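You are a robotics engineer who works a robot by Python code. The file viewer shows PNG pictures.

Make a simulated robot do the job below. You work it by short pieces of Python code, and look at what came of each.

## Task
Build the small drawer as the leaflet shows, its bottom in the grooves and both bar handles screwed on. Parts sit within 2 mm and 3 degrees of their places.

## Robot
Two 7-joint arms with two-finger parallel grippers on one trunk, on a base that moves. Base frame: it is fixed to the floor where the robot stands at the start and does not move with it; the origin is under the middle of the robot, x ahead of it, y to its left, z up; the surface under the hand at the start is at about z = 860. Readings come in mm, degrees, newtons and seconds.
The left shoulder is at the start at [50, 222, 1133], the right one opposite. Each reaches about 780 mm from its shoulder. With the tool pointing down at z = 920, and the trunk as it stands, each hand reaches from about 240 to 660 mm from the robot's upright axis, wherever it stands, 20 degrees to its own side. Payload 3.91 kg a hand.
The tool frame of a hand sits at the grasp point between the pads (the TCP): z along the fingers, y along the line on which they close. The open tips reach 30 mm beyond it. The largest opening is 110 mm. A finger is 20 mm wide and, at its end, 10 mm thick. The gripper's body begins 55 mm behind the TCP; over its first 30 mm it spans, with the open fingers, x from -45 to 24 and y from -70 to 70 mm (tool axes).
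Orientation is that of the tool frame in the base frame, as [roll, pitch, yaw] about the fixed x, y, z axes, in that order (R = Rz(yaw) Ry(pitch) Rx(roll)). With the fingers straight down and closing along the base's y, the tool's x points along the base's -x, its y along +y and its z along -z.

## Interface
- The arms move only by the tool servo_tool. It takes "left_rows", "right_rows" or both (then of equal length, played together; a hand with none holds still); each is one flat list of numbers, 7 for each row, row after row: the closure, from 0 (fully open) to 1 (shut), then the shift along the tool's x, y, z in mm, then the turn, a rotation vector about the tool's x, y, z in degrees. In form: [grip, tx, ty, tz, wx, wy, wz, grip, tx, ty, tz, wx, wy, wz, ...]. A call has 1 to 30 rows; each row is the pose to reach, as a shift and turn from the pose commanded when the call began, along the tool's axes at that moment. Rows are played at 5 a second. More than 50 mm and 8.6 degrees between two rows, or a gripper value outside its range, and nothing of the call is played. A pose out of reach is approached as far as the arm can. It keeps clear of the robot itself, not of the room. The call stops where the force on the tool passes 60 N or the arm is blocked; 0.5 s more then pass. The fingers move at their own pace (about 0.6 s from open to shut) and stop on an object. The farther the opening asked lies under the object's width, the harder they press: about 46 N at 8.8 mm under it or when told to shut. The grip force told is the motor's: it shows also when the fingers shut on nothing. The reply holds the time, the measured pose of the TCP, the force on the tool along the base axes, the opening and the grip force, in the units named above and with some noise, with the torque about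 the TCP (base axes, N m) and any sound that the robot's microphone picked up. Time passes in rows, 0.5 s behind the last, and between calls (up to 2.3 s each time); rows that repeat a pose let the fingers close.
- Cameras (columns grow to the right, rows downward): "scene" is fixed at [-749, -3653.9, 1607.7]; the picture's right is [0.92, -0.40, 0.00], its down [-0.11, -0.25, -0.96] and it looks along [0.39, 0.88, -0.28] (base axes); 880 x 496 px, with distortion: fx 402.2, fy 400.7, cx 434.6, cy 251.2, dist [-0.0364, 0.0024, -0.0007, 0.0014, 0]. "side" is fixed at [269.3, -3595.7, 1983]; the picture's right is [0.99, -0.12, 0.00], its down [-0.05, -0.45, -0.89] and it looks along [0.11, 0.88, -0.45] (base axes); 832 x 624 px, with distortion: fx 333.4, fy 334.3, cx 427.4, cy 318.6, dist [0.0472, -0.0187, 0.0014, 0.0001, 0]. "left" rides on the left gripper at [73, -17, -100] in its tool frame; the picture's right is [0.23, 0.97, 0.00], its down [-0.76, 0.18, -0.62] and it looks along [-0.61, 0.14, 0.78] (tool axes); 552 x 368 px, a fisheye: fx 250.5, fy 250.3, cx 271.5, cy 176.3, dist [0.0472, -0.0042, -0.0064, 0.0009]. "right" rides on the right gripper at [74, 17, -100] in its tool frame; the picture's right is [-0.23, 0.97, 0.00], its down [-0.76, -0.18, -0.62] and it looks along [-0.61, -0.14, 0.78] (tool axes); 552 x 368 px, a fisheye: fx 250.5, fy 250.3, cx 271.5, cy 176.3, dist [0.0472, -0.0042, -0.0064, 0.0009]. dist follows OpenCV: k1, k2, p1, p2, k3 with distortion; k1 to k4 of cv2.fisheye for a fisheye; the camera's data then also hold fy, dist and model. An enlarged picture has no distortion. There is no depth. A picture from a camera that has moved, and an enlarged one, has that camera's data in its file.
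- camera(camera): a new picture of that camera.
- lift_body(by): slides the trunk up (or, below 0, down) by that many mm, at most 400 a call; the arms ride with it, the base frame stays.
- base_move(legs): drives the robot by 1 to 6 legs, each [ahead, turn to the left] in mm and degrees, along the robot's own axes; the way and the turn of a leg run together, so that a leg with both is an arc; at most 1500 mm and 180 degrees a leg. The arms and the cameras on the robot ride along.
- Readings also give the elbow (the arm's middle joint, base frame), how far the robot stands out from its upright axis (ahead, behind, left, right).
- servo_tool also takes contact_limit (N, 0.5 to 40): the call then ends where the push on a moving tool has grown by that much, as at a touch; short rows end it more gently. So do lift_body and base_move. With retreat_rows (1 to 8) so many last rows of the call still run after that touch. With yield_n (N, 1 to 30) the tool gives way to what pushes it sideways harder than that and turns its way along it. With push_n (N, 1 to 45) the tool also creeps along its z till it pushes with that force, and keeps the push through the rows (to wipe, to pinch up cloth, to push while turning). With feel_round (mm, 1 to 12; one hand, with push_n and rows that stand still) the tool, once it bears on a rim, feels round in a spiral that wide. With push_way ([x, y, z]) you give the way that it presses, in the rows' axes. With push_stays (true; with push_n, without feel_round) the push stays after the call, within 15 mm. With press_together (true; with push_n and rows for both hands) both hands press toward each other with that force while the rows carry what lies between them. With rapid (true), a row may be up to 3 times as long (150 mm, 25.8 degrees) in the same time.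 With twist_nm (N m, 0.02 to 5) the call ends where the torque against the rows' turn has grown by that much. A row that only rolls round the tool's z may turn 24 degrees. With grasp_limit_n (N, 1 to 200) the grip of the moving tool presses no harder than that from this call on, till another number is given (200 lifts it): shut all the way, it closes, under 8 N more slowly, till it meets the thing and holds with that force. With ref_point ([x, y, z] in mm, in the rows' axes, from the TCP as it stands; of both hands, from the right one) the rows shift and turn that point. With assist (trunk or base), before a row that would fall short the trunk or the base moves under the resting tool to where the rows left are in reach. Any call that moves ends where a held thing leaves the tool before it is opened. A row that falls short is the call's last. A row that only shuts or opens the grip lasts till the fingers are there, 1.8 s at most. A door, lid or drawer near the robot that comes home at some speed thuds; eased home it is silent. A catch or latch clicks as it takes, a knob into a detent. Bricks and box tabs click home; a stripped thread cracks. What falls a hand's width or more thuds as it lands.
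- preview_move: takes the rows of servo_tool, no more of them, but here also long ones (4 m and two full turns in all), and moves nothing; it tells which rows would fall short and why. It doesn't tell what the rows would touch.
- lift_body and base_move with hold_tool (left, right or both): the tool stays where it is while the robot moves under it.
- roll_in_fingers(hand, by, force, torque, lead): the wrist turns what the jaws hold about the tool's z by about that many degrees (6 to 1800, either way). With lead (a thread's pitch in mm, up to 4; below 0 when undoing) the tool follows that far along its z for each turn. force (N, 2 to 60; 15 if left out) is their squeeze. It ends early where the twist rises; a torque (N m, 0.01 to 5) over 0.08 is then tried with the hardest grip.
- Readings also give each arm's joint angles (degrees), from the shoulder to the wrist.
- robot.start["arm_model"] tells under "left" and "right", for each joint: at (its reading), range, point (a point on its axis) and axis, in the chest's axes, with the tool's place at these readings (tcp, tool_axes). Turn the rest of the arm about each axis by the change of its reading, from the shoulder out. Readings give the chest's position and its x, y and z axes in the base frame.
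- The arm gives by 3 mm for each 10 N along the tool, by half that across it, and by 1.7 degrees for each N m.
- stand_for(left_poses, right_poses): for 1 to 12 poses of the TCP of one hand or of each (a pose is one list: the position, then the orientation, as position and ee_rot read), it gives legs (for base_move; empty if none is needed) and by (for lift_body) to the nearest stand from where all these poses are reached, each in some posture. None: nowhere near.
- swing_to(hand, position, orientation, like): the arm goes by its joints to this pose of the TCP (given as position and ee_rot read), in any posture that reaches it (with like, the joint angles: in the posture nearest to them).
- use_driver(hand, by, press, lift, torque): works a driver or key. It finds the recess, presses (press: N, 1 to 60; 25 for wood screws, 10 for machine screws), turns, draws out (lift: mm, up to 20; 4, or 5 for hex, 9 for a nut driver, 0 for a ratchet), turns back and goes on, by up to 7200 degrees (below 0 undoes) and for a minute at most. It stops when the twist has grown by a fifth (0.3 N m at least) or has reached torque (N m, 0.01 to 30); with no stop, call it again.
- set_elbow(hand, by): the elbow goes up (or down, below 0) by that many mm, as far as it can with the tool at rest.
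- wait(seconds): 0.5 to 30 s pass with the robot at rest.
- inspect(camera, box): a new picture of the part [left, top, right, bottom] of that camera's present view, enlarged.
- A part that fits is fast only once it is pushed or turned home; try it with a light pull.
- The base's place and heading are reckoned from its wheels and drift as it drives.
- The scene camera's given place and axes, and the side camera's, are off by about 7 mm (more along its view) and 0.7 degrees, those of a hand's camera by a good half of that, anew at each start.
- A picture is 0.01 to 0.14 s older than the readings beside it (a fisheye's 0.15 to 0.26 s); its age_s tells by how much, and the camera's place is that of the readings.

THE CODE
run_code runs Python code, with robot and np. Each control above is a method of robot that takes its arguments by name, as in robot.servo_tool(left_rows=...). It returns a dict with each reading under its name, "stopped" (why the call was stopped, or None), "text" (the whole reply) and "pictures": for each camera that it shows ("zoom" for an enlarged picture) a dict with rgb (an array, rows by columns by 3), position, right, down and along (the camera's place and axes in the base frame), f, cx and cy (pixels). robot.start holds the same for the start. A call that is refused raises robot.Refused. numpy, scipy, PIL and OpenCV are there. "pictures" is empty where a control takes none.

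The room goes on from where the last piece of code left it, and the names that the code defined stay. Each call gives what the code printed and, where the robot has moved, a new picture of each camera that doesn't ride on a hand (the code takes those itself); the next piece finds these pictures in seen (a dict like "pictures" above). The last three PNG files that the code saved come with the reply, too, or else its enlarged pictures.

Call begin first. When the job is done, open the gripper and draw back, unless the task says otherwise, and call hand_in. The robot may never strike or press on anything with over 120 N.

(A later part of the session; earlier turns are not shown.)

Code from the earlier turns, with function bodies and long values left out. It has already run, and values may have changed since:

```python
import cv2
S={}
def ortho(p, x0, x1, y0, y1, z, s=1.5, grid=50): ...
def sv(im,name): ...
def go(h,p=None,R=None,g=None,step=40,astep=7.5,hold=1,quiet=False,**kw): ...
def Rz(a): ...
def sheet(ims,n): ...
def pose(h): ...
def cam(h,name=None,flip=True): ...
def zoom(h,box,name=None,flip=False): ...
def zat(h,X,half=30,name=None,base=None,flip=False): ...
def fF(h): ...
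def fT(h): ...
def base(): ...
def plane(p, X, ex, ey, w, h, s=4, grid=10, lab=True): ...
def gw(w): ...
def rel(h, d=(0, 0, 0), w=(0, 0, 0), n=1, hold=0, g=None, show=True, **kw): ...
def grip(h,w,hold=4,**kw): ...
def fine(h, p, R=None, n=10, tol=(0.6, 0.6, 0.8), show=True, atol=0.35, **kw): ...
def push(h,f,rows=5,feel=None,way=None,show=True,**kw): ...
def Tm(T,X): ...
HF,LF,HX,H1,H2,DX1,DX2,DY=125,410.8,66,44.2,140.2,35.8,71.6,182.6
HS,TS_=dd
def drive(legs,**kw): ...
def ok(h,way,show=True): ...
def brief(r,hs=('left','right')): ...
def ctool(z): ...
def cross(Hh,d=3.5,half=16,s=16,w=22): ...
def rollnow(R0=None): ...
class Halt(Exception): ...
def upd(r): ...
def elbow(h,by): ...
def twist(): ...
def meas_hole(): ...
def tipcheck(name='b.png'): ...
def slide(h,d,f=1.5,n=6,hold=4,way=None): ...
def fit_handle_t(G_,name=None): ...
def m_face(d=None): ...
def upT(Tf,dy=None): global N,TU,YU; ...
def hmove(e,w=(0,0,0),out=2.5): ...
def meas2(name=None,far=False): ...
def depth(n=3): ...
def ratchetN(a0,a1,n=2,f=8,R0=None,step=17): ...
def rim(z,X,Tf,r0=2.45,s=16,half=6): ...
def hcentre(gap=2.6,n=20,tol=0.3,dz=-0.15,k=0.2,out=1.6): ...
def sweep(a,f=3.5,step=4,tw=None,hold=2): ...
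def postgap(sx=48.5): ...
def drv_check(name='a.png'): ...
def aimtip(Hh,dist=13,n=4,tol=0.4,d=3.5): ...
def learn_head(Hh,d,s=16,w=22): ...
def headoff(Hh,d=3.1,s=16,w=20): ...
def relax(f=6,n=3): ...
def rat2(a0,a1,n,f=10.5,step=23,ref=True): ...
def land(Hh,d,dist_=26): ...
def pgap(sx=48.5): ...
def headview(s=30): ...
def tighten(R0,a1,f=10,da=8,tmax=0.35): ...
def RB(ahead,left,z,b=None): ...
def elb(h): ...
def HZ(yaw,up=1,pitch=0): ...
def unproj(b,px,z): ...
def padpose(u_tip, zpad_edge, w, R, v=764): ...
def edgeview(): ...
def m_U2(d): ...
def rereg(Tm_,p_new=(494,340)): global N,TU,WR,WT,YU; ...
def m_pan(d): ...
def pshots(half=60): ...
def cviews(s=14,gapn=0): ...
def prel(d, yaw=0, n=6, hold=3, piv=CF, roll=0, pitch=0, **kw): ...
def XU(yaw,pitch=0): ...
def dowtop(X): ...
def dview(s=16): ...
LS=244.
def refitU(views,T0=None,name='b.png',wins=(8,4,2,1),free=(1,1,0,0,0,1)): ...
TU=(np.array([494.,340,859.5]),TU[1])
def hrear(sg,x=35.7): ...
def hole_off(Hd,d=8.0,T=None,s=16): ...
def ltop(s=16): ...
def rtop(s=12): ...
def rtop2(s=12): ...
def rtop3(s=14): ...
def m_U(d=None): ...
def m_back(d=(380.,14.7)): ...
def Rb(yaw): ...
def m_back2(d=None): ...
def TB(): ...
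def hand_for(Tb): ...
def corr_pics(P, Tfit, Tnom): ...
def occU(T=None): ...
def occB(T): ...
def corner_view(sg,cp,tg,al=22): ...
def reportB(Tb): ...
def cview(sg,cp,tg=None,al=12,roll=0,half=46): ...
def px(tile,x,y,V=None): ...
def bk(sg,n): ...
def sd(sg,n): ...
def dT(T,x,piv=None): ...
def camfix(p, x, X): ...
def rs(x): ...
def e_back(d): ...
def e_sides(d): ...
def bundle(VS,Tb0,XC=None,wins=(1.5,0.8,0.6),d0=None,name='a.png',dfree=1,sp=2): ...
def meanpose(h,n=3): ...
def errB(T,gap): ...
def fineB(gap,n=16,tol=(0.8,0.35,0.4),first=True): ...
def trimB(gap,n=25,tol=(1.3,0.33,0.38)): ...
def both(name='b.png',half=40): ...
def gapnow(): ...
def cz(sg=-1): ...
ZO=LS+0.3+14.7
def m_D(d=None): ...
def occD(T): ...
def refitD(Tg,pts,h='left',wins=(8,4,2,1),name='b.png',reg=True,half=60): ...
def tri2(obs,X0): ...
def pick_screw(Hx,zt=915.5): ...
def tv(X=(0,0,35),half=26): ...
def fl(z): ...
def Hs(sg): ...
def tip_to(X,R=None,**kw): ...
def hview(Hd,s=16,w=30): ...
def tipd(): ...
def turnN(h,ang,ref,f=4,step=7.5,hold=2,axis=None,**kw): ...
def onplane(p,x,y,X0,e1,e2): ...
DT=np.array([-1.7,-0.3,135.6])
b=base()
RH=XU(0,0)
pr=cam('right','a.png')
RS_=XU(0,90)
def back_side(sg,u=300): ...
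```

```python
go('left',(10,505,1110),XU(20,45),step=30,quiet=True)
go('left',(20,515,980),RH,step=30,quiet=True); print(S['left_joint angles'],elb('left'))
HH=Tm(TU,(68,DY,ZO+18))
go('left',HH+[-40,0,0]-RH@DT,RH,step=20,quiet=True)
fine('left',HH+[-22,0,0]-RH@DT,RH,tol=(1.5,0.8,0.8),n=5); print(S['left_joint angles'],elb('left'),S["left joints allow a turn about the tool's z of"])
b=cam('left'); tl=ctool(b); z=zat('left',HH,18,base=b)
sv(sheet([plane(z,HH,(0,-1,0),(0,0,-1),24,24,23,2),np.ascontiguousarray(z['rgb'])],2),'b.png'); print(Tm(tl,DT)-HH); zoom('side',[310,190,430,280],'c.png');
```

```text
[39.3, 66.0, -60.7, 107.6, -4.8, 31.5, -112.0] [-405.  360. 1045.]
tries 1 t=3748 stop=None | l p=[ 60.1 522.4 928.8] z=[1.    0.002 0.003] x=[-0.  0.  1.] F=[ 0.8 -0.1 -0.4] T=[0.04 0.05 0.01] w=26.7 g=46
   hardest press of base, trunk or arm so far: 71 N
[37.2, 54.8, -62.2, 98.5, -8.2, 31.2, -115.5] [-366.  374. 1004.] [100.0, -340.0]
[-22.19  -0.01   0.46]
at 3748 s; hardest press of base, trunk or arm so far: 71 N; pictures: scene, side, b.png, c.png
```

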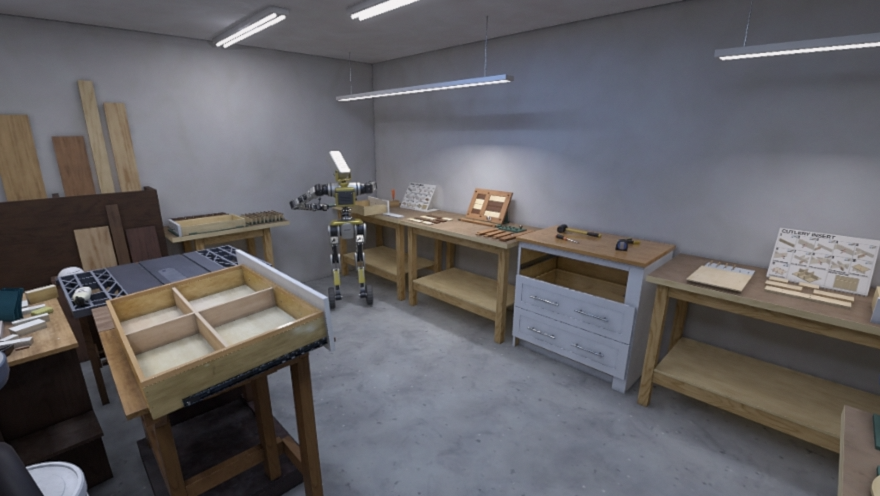

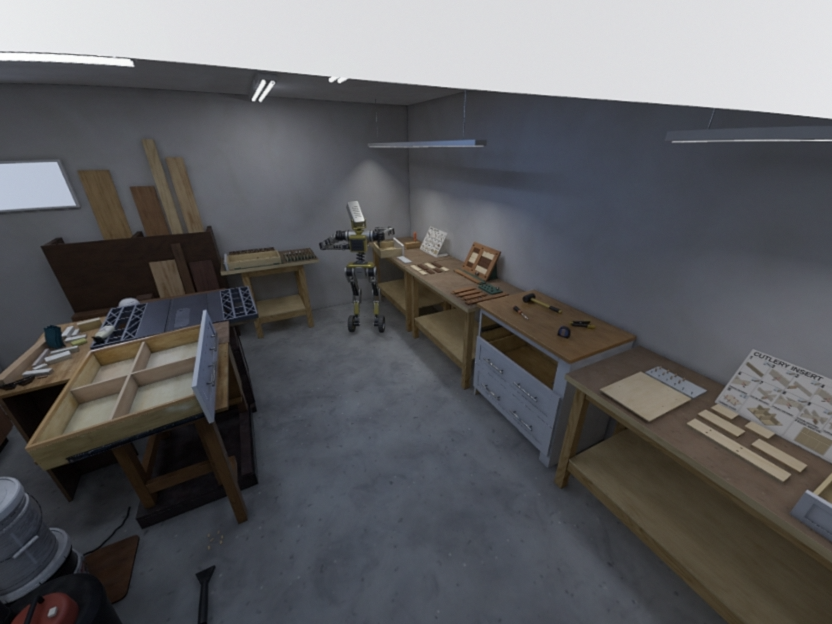

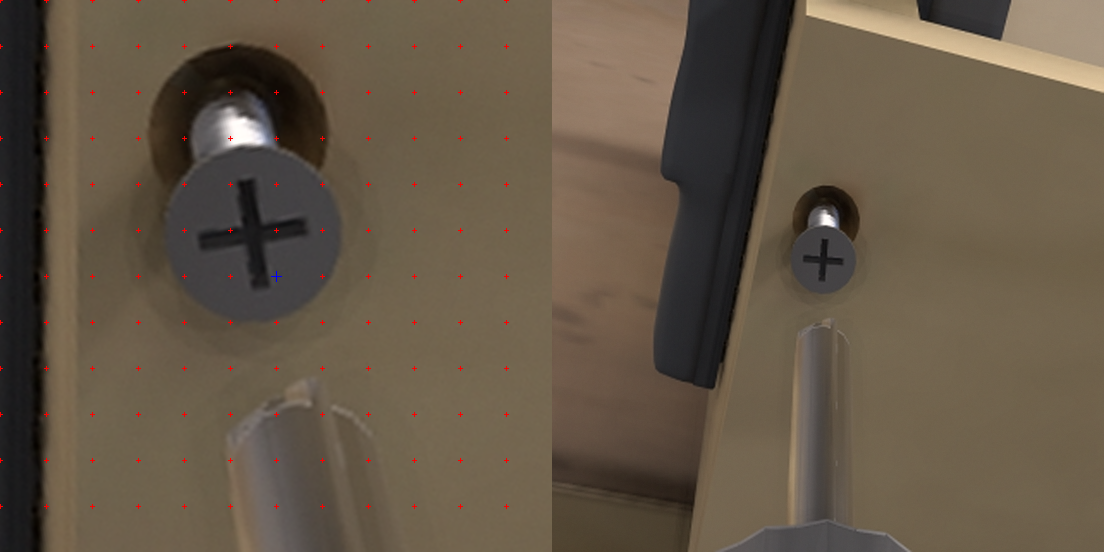

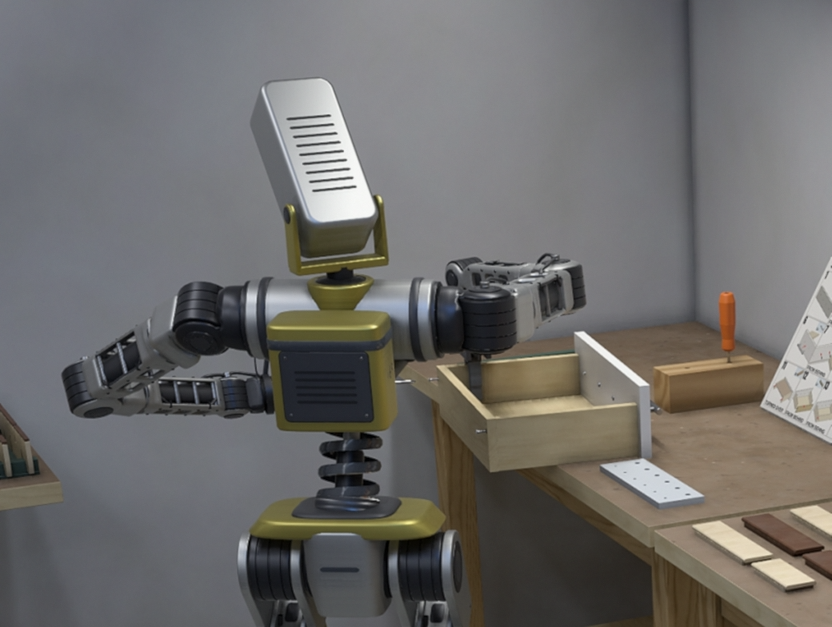

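```python
DTk=np.array([-1.7,-0.3,135.6]); DT=np.array([-0.9,-1.35,135.6])
e0=cross(HH,0); i0=cross.im; X0_c=cross.X; c0=cam('left')['position']
RH2=RH@Rz(-90)
p,R=pose('left'); T0_=Tm((p,R),DTk)
go('left',T0_-RH2@DTk,RH2,hold=2,quiet=True); fine('left',T0_-RH2@DTk,RH2,tol=(1,0.5,0.5),n=8); print(S['left_joint angles'],S["left joints allow a turn about the tool's z of"])
e1=cross(HH,0); i1=cross.im; X1_c=cross.X; c1=cam('left')['position']
sv(np.hstack([i0,i1]),'b.png'); print(X0_c,X1_c,c0,c1)
def isect(a,A,b,B):
    d1=A-a;d2=B-b; t=np.linalg.lstsq(np.stack([d1,-d2],1),b-a,rcond=None)[0]; return (a+t[0]*d1+b+t[1]*d2)/2,np.linalg.norm(a+t[0]*d1-b-t[1]*d2)
print(isect(c0,X0_c,c1,X1_c),HH)
```

```text
cross q=0.91 ang 80  head-tip [22.19 -0.07  0.59]
tries 2 t=3753 stop=None | l p=[ 60.2 524.7 927.8] z=[ 1.    -0.002  0.002] x=[ 0.  1. -0.] F=[-0.1 -0.7  0. ] T=[-0.   -0.01  0.  ] w=26.7 g=46
   hardest press of base, trunk or arm so far: 71 N
[54.3, 57.0, -84.8, 97.6, 15.8, 32.2, -44.0] [180.0, -250.0]
cross q=0.92 ang 80  head-tip [20.67 -1.64  0.08]
[217.   523.57 929.34] [217.   523.07 928.09] [-36.11 537.63 998.31] [-34.33 595.13 914.05]
(array([218.83, 523.02, 928.5 ]), np.float64(1.1060428574523289)) [217.  522.6 927.5]
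at 3753 s; hardest press of base, trunk or arm so far: 71 N; pictures: scene, side, b.png
```

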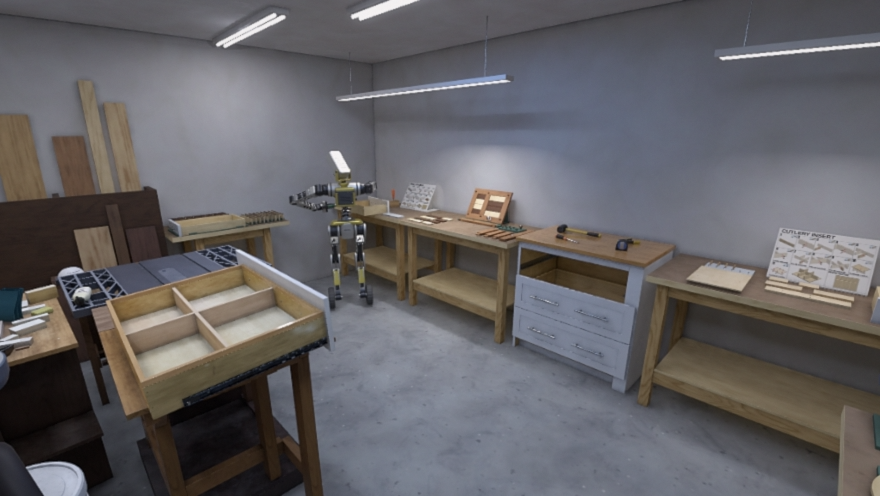

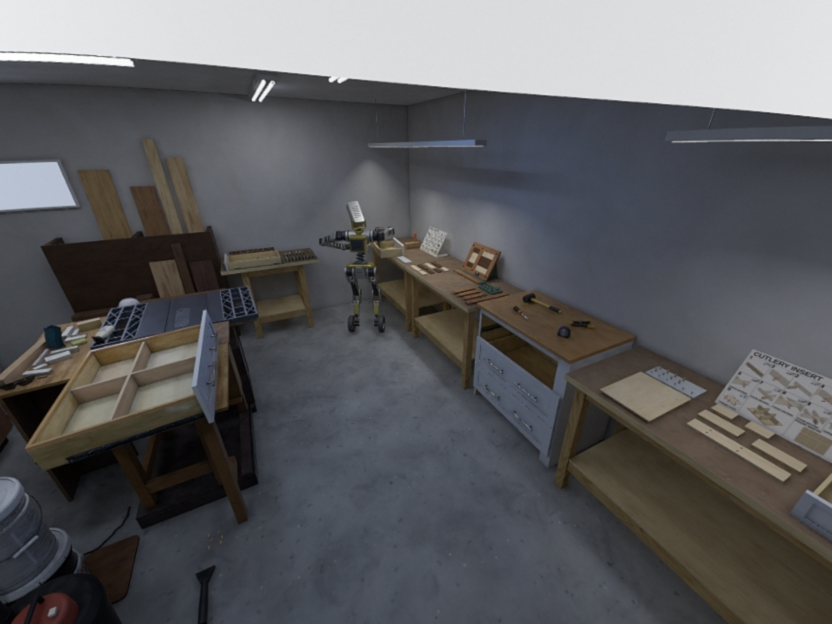

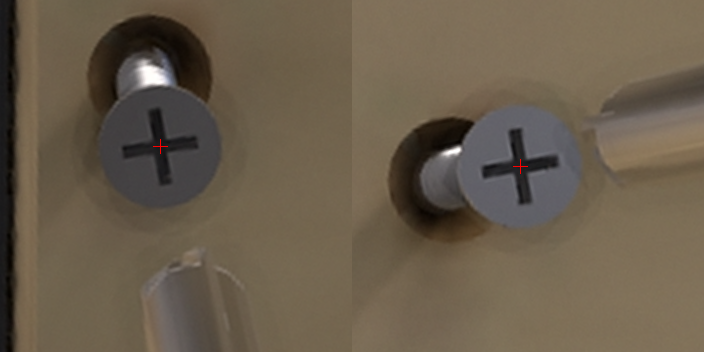

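```python
HH=np.array([219,523,928.5])
def aim2(HH,dist=10,n=6,tol=0.45):
    for i in range(n):
        e=cross(HH,0)
        if cross.q<0.6: print('weak'); return e
        if abs(e[1])<tol and abs(e[2])<tol and abs(e[0]-dist)<2.5: return e
        k=1 if np.hypot(e[1],e[2])>1.5 else 0.6
        d=np.array([e[0]-dist if abs(e[0]-dist)>1.5 else 0,k*e[1],k*e[2]])
        if np.linalg.norm(d)<0.6: d[0]=0.6*np.sign(e[0]-dist)
        rel('left',d,n=2,hold=4,show=False)
    return cross(HH,0)
e=aim2(HH,dist=12); sv(cv2.resize(cross.im,(704,704)),'b.png'); print(pose('left')[0],fF('right'))
```

```text
cross q=0.92 ang 80  head-tip [22.67 -2.17  0.2 ]
cross q=0.91 ang 80  head-tip [11.71 -0.25 -1.6 ]
cross q=0.92 ang 80  head-tip [11.86  0.31  0.27]
[ 71.05 524.09 928.3 ] [-0.08  0.53  1.  ]
at 3755 s; hardest press of base, trunk or arm so far: 71 N; pictures: scene, side, b.png
```

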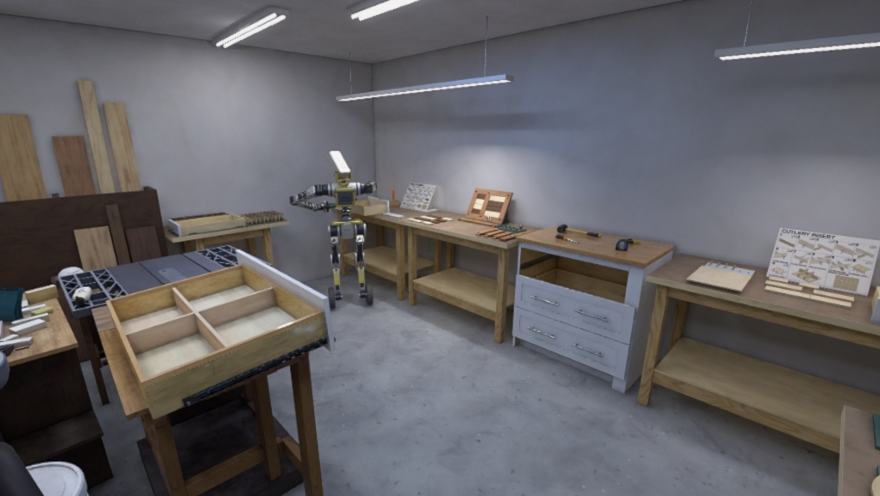

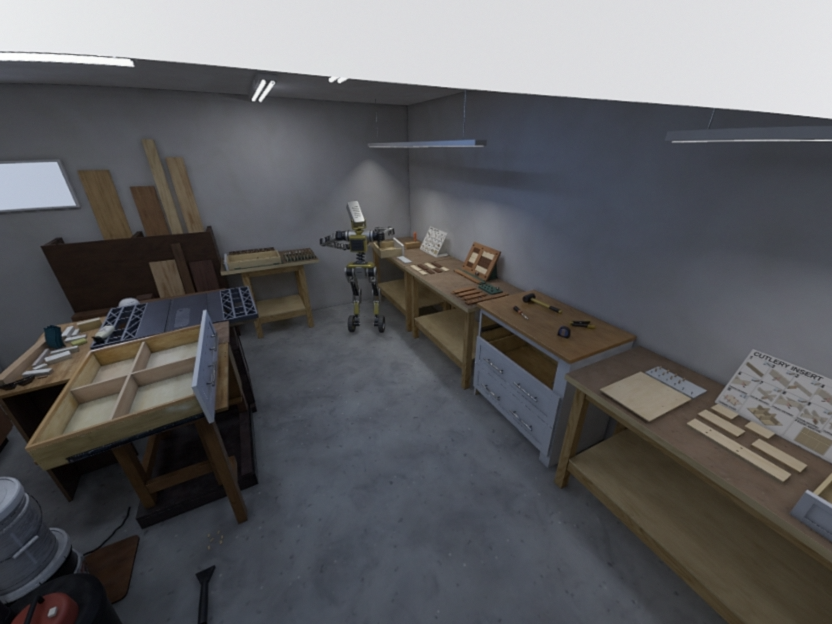

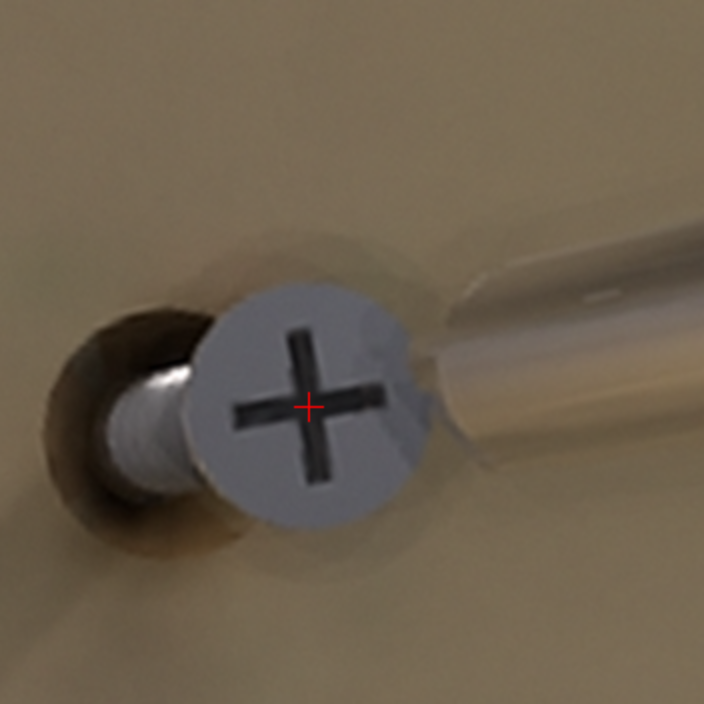

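```python
r=rel('left',(6,0.2,0.2),n=3,hold=3,contact_limit=3)
def ud(by,press=25,lift=0,**kw):
    r=robot.use_driver(hand='left',by=float(by),press=float(press),lift=float(lift),**kw)
    print([x for x in r['text'].split('\n') if not x.startswith(('left_','right_','chest','stands','robot x'))]); upd(r); brief(r); return r
def shot_head(name='b.png',half=20):
    b=cam('left'); tl=ctool(b); z=zat('left',Tm(tl,DT)+[5,0,0],half,base=b); im=np.ascontiguousarray(z['rgb'])
    if name: sv(im,name)
    return im
r=ud(720); shot_head();
```

```text
t=3757 stop=None | l p=[ 77.7 523.3 928.4] z=[ 1.    -0.002  0.002] x=[0. 1. 0.] F=[-0.1  0.  -0.7] T=[0.01 0.03 0.03] w=26.7 g=46
   hardest press of base, trunk or arm so far: 71 N
['t: 3777.5', 'trunk travel left (down, up): [-386.0, 97.0]', 'hardest press of base, trunk or arm so far: 71 N', 'stops so far: 3', 'turned: 4.0', 'stopped: the work gives way under the push']
t=3778 stop=the work gives way under the push | l p=[ 90.8 524.6 926.5] z=[ 1.    -0.     0.018] x=[-0.02  0.22  0.98] F=[-8.  -1.5 -0.3] T=[ 0.01 -0.1  -0.17] w=26.7 g=46 | r p=[304.7 522.6 915.1] z=[ 0.005 -0.    -1.   ] x=[ 1.   -0.01  0.01] F=[9.8 1.8 0. ] T=[ 0.16  0.01 -0.06] w=14.6 g=46
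   hardest press of base, trunk or arm so far: 71 N / turned: 4.0 / stopped: the work gives way under the push
at 3778 s; hardest press of base, trunk or arm so far: 71 N; pictures: scene, side, b.png
```

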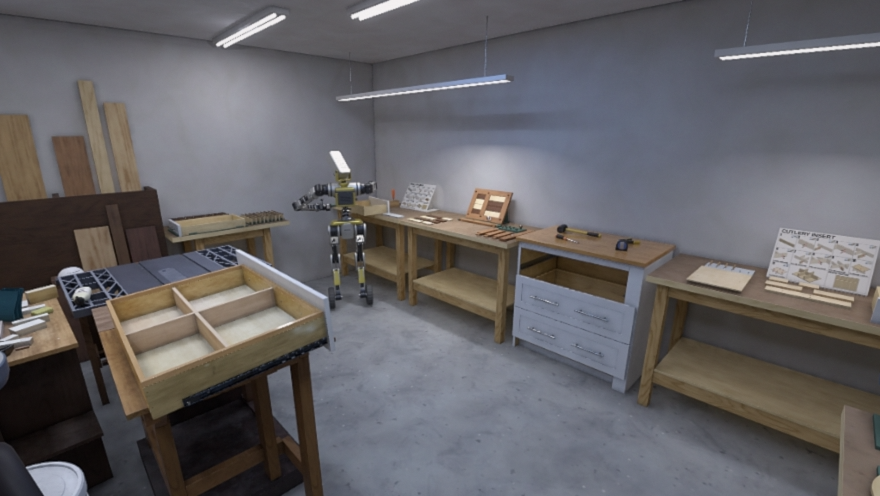

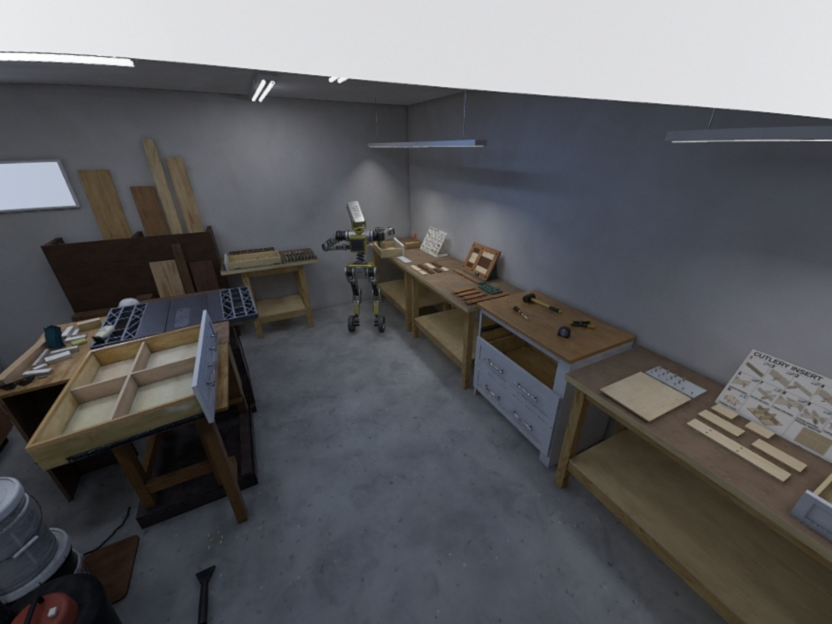

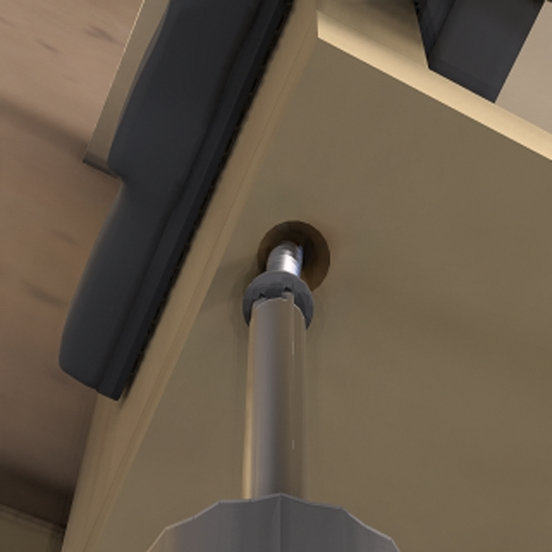

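```python
LD=0.1356
def lat(): return np.cross(fT('left'),pose('left')[1][:,2])/LD
def relax2(f,n=4,tol=0.8,k=0.6):
    for i in range(n):
        Fl=lat(); R0=pose('left')[1]
        print('  lat',Fl.round(1),'FL',fF('left').round(1),'FR',fF('right').round(1),'d',round(depth(),1))
        if np.linalg.norm(Fl)<tol: break
        d=R0.T@np.clip(Fl*k,-2,2); d[2]=0; rows=[]
        for q in (0.5,1,1,1,1): rows+=[1.]+[float(x) for x in d*q]+[0,0,0]
        upd(robot.servo_tool(left_rows=rows,push_n=float(f)))
def depth(): return Tm(pose('left'),DTk)[0]-pose('right')[0][0]
RPT=[float(x) for x in DTk]; R35=XU(0,0)
print(depth()); relax2(8); ims=[shot_head(None)]
for f in(15,22):
    push('left',f,rows=8,show=False); relax2(f)
ims.append(shot_head(None)); sv(sheet(ims,2),'b.png'); brief({**S,'text':'','stopped':None}); print(rollnow(R35),S['left_joint angles'])
```

```text
-78.35133979420766
  lat [-0.  -1.3  0.8] FL [-8.  -1.5 -0.3] FR [9.8 1.8 0. ] d -78.4
  lat [-0.  -0.9  0.9] FL [-7.1 -0.9  0.9] FR [11.1  1.8  0.7] d -77.6
  lat [-0.  -0.5  0.9] FL [-7.7  0.1 -0.3] FR [10.2  1.5  0.1] d -77.6
  lat [-0.  -0.2  0.8] FL [-7.4  0.1 -0.5] FR [10.4  1.6  0.3] d -76.9
  lat [-0.  -1.   0.6] FL [-15.7  -0.4   0. ] FR [10.6  0.9  0.3] d -77.0
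  lat [-0.  -0.8  0.7] FL [-15.7  -1.8  -0.8] FR [10.9  2.2  0.3] d -77.0
  lat [-0.  -0.5  0.7] FL [-14.6  -0.3  -0.3] FR [11.5  1.2 -0.7] d -76.9
  lat [-0.  -0.2  0.2] FL [-14.6  -0.2  -0.3] FR [11.3  1.1 -0.9] d -77.4
  lat [-0.  -0.4  0.7] FL [-20.7   0.1  -0.4] FR [16.2  2.2 -0.7] d -76.6
  lat [-0.   0.1  0.7] FL [-22.2   1.2   0.5] FR [17.5  2.5 -0.4] d -77.1
t=3790 stop=None | l p=[ 94.8 523.7 927.3] z=[1.    0.01  0.011] x=[-0.01  0.22  0.98] F=[-22.2   1.2   0.5] T=[ 0.02 -0.1   0.01] w=26.7 g=46 | r p=[307.5 523.9 914.9] z=[ 0.007 -0.002 -1.   ] x=[ 1.   -0.02  0.01] F=[17.5  2.5 -0.4] T=[ 0.03  0.19 -0.13] w=14.6 g=46
-12.577433413526512 [38.4, 48.4, -62.0, 96.2, -12.7, 27.4, -100.1]
at 3790 s; hardest press of base, trunk or arm so far: 71 N; pictures: scene, side, b.png
```

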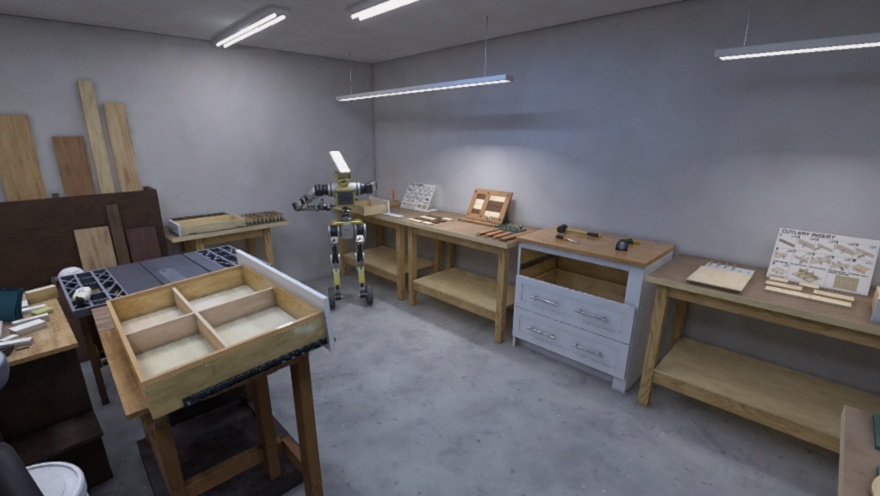

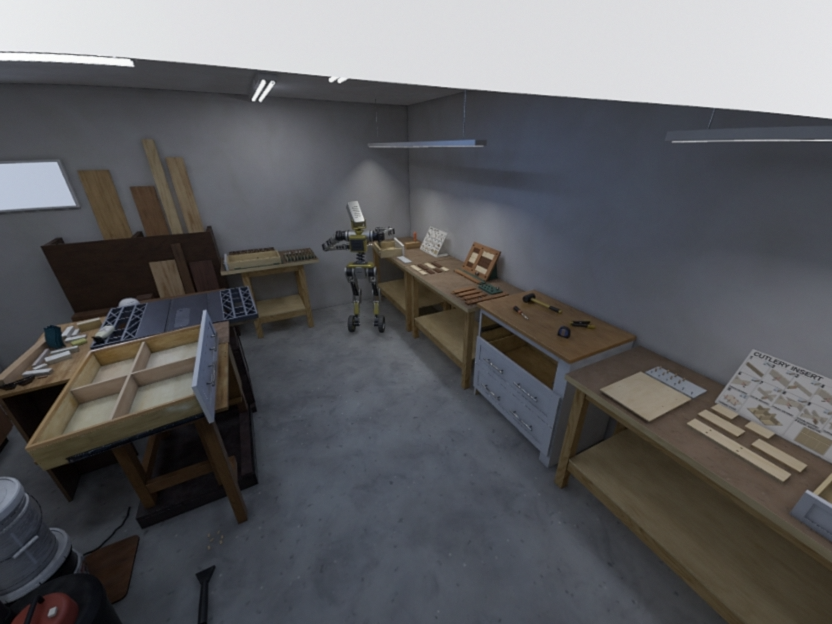

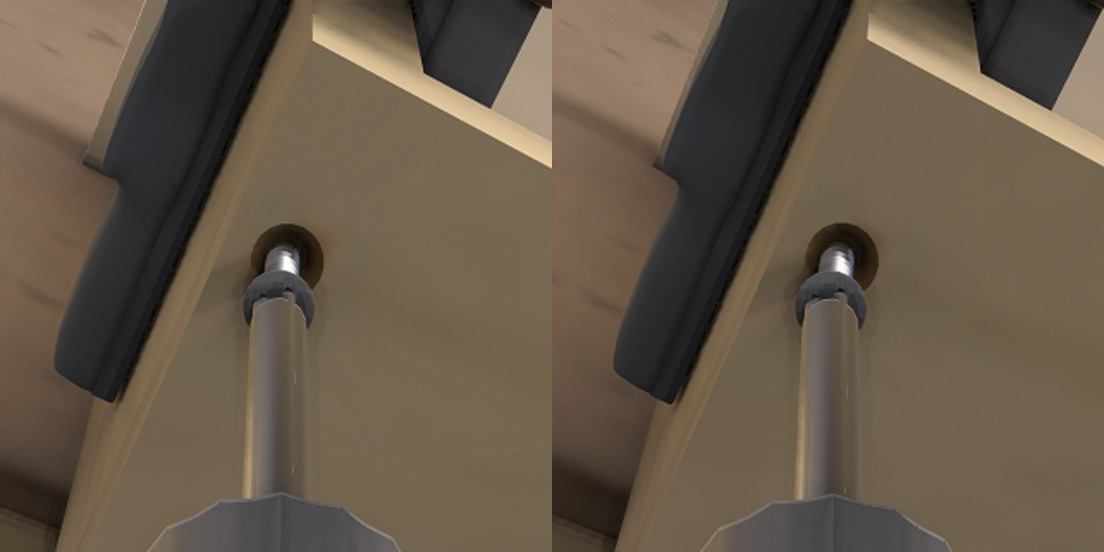

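```python
def rat3(a0=-108,a1=5,n=2,f=22,step=23):
    c=rollnow(R35); seq=[]; cur=0
    def to(a,pause):
        nonlocal cur
        k=int(np.ceil(abs(a-cur)/step-1e-6))
        for i in range(1,k+1): seq.append(cur+(a-cur)*i/k)
        seq.extend([a]*pause); cur=a
    for i in range(n): to(a0-c,1); to(a1-c,1)
    seq+=[seq[-1]]*2
    rows=[]
    for a in seq: rows+=[1.0,0,0,0,0,0,float(a)]
    r=upd(robot.servo_tool(left_rows=rows,push_n=float(f),ref_point=RPT)); j=S['left_joint angles']
    print('t%.0f'%r['t'],(r['stopped'] or '')[-50:],'roll %.0f'%rollnow(R35),'j2 %.0f j7 %.0f'%(j[1],j[6]),'d %.1f'%depth(),'tw %.2f'%twist(),'lat',lat().round(1),'FL',fF('left').round(1),'FR',fF('right').round(1),'uR %.1f'%pose('right')[0][0],[x for x in r['text'].split('\n') if 'sound' in x or 'hear' in x])
    return r
ims=[]
for i in range(2):
    r=rat3(); ims.append(shot_head(None))
    if r['stopped']: break
sv(sheet(ims,2),'b.png')
```

```text
t3796  roll 5 j2 44 j7 -103 d -77.1 tw 0.10 lat [-0.   0.4  0.7] FL [-21.4  -0.7   0.1] FR [18.7  3.5  0. ] uR 309.4 []
t3801  roll 5 j2 41 j7 -97 d -73.6 tw 0.10 lat [-0.  -0.1  0.3] FL [-21.3  -1.1  -0.2] FR [18.5  3.5 -1.1] uR 309.6 []
at 3801 s; hardest press of base, trunk or arm so far: 71 N; pictures: scene, side, b.png
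```

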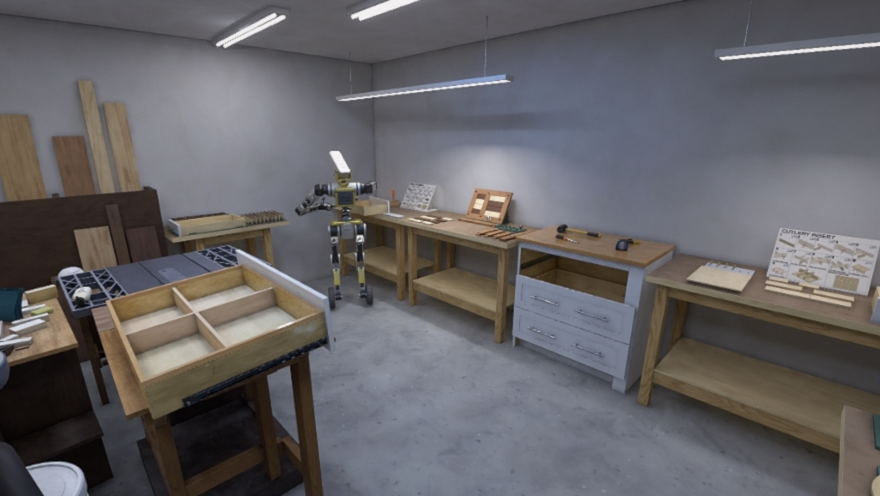

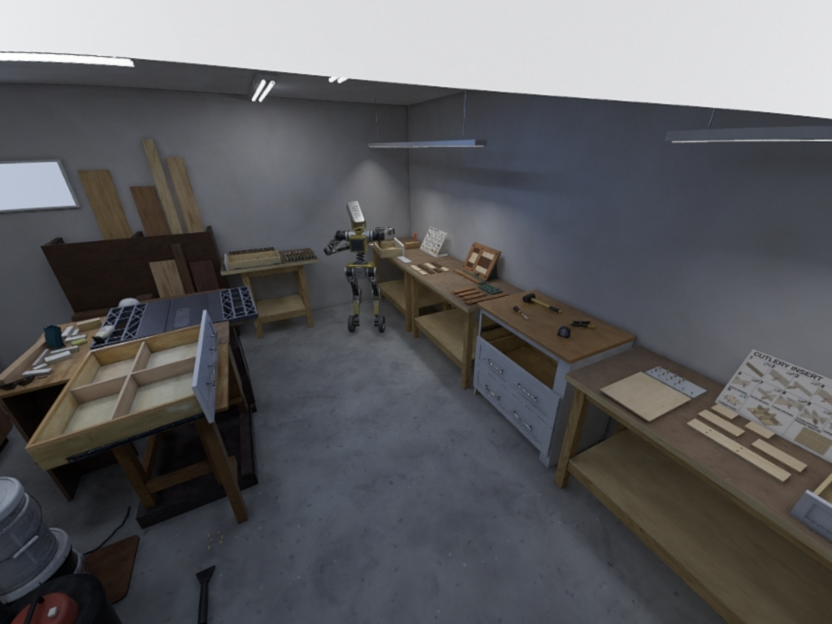

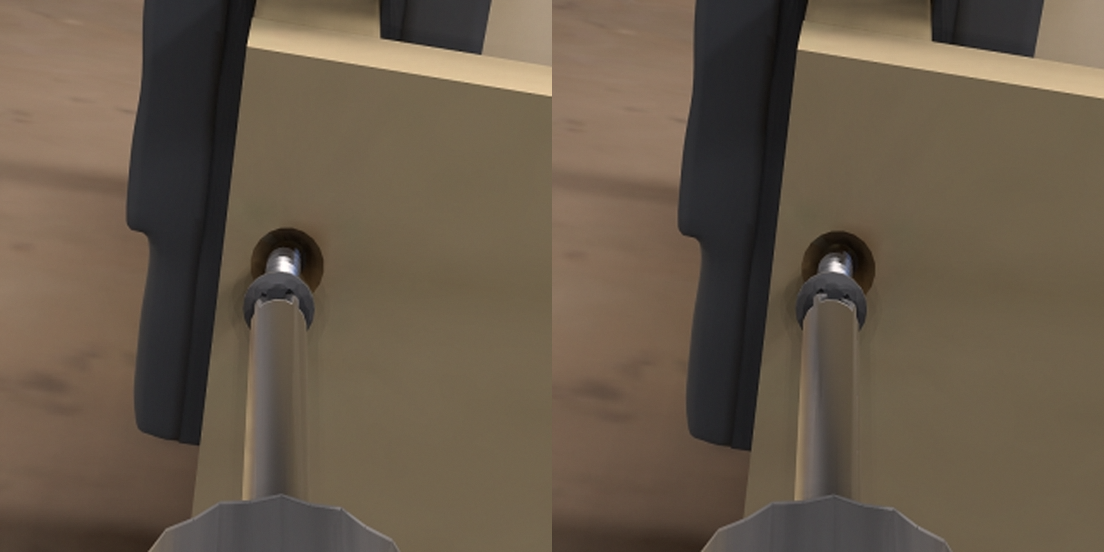

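```python
def csk(im):
    g=cv2.GaussianBlur(im.astype(np.float32).mean(2),(0,0),1.0); bg=np.median(g[190:205,300:340]); m=(g[200:300,250:330]<bg*0.8); rows=np.where(m.sum(1)>=6)[0]
    return 200+rows[0] if len(rows) else None
def batch(n,f=22,twmax=0.8,stop_at=262,**kw):
    ims=[]
    for i in range(n):
        r=rat3(f=f,**kw); im=shot_head(None); ims.append(im[150:400,150:400]); y=csk(im); print('     csk',y)
        if r['stopped'] or twist()>twmax or (y is not None and y>=stop_at): break
        if S['left_joint angles'][1]<15: elbow('left',40)
        if np.linalg.norm(lat())>1.6: relax2(f,n=2,tol=1.0)
    sv(sheet([cv2.resize(np.ascontiguousarray(x),(400,400),interpolation=cv2.INTER_CUBIC) for x in ims],min(4,len(ims))),'b.png')
batch(7)
```

```text
t3807  roll 5 j2 39 j7 -92 d -74.7 tw 0.11 lat [-0.   0.6  0. ] FL [-22.3  -0.5  -0.9] FR [19.3  2.4 -0.4] uR 309.8 []
     csk 233
t3813  roll 5 j2 36 j7 -89 d -73.3 tw 0.06 lat [-0.   0.2  0.3] FL [-21.2   1.1  -0.6] FR [19.4  2.9  0.3] uR 309.7 []
     csk 236
t3819  roll 5 j2 34 j7 -86 d -71.8 tw 0.19 lat [ 0.  -0.2  0.3] FL [-20.6  -0.7  -1.1] FR [20.   3.5 -0.3] uR 309.8 []
     csk 239
t3825  roll 5 j2 33 j7 -85 d -69.7 tw 0.12 lat [-0.   0.   0.2] FL [-21.5   0.3   0.3] FR [21.4  1.8 -0.3] uR 310.0 []
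     csk 244
t3830  roll 5 j2 31 j7 -84 d -68.6 tw 0.16 lat [ 0.   0.2 -0.3] FL [-22.    0.4  -0.4] FR [20.   2.1 -0.2] uR 310.5 []
     csk 246
t3836  roll 5 j2 30 j7 -84 d -66.4 tw -0.00 lat [-0.   0.7 -0.3] FL [-21.8  -0.2  -1.2] FR [20.4  2.9  0.6] uR 310.5 []
     csk 250
t3842  roll 5 j2 30 j7 -82 d -65.5 tw 0.10 lat [ 0.   0.2 -0.3] FL [-21.3   0.   -0.7] FR [19.   3.5 -0.1] uR 310.6 []
     csk 253
at 3842 s; hardest press of base, trunk or arm so far: 71 N; pictures: scene, side, b.png
```

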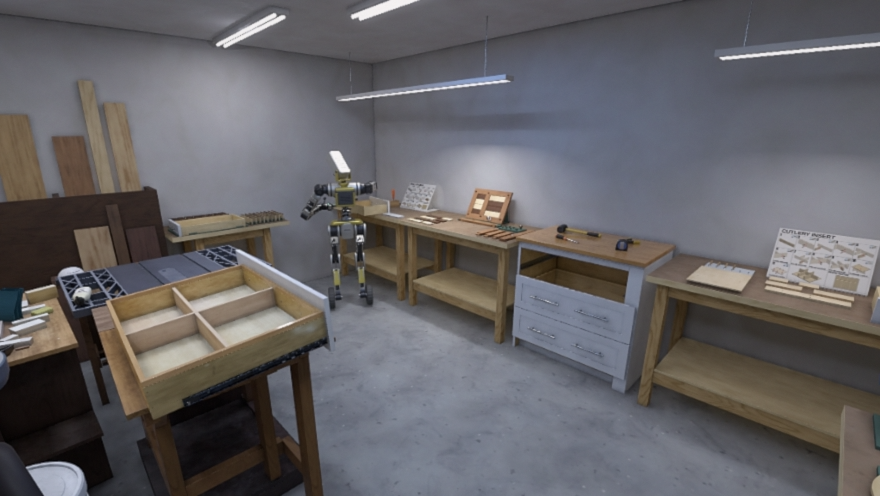

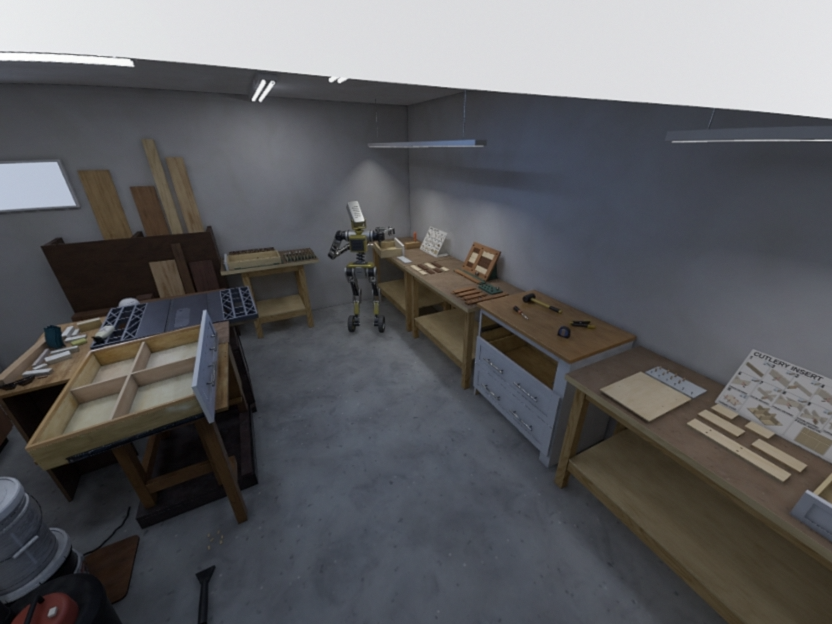

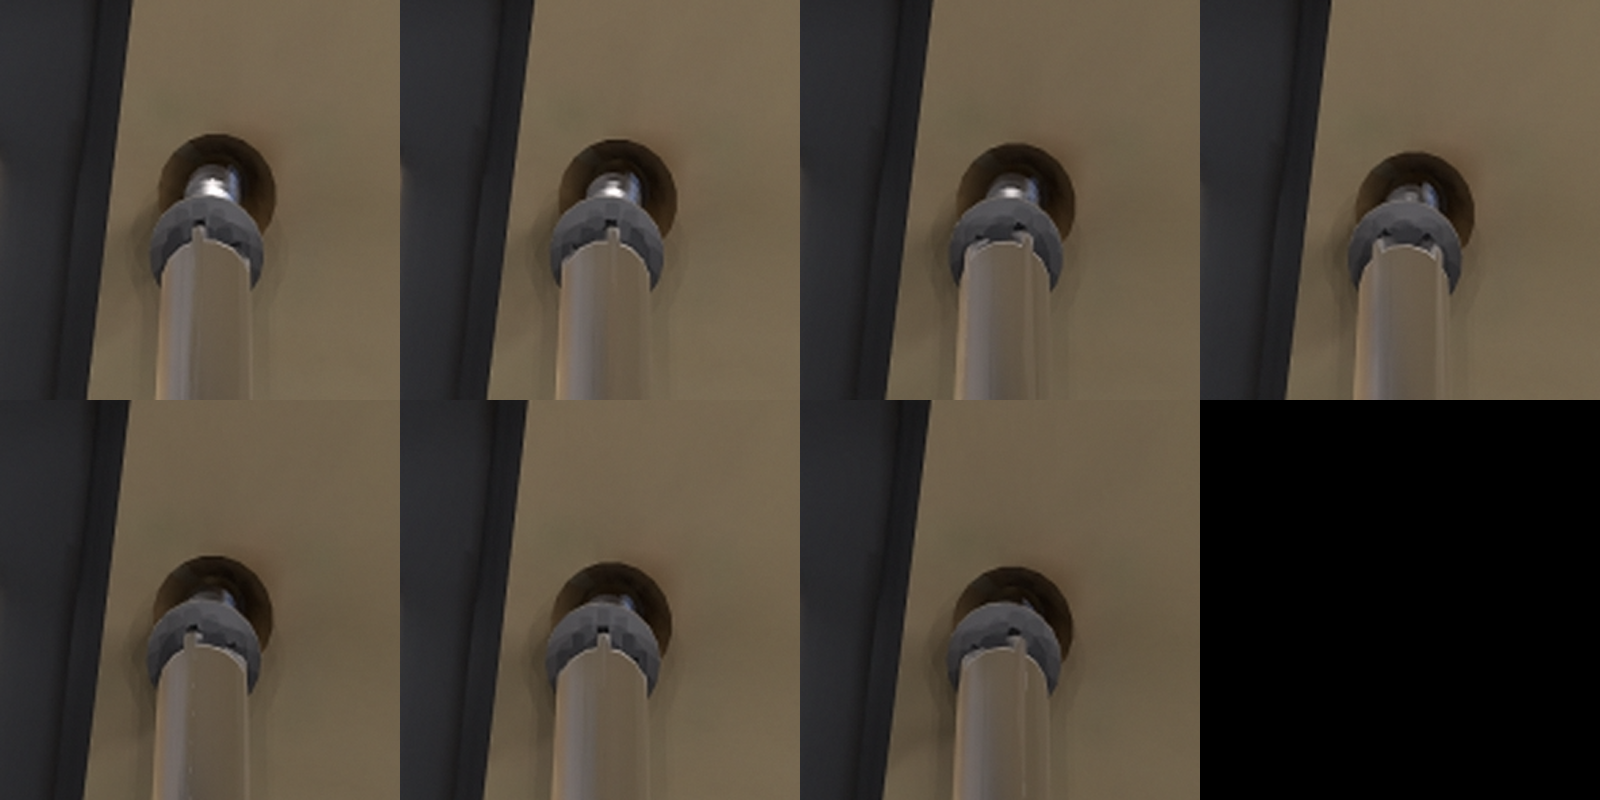

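```python
batch(5,f=24,stop_at=269)
```

```text
t3848  roll 5 j2 29 j7 -83 d -63.7 tw 0.25 lat [-0.  -0.1  0.1] FL [-23.9  -0.4  -1.5] FR [20.6  3.3  0.4] uR 310.6 []
     csk 255
t3854  roll 5 j2 28 j7 -82 d -61.8 tw 0.22 lat [ 0.  -0.2  0.1] FL [-24.1  -0.5  -0.7] FR [22.   4.  -0.1] uR 311.0 []
     csk 258
t3860  roll 5 j2 28 j7 -82 d -60.5 tw 0.21 lat [ 0.  -0.3 -0.2] FL [-23.2  -0.8  -0.9] FR [21.2  2.9  0. ] uR 310.7 []
     csk 260
t3866  roll 5 j2 28 j7 -82 d -58.1 tw 0.34 lat [-0.   0.1  0.4] FL [-22.2  -0.2   0. ] FR [20.8  2.6  0.2] uR 310.6 []
     csk 263
t3872  roll 5 j2 27 j7 -82 d -58.3 tw 0.24 lat [-0.  -0.4  0.6] FL [-22.8  -0.2  -0.5] FR [21.2  3.3  0.3] uR 310.7 []
     csk 265
at 3872 s; hardest press of base, trunk or arm so far: 71 N; pictures: scene, side, b.png
```

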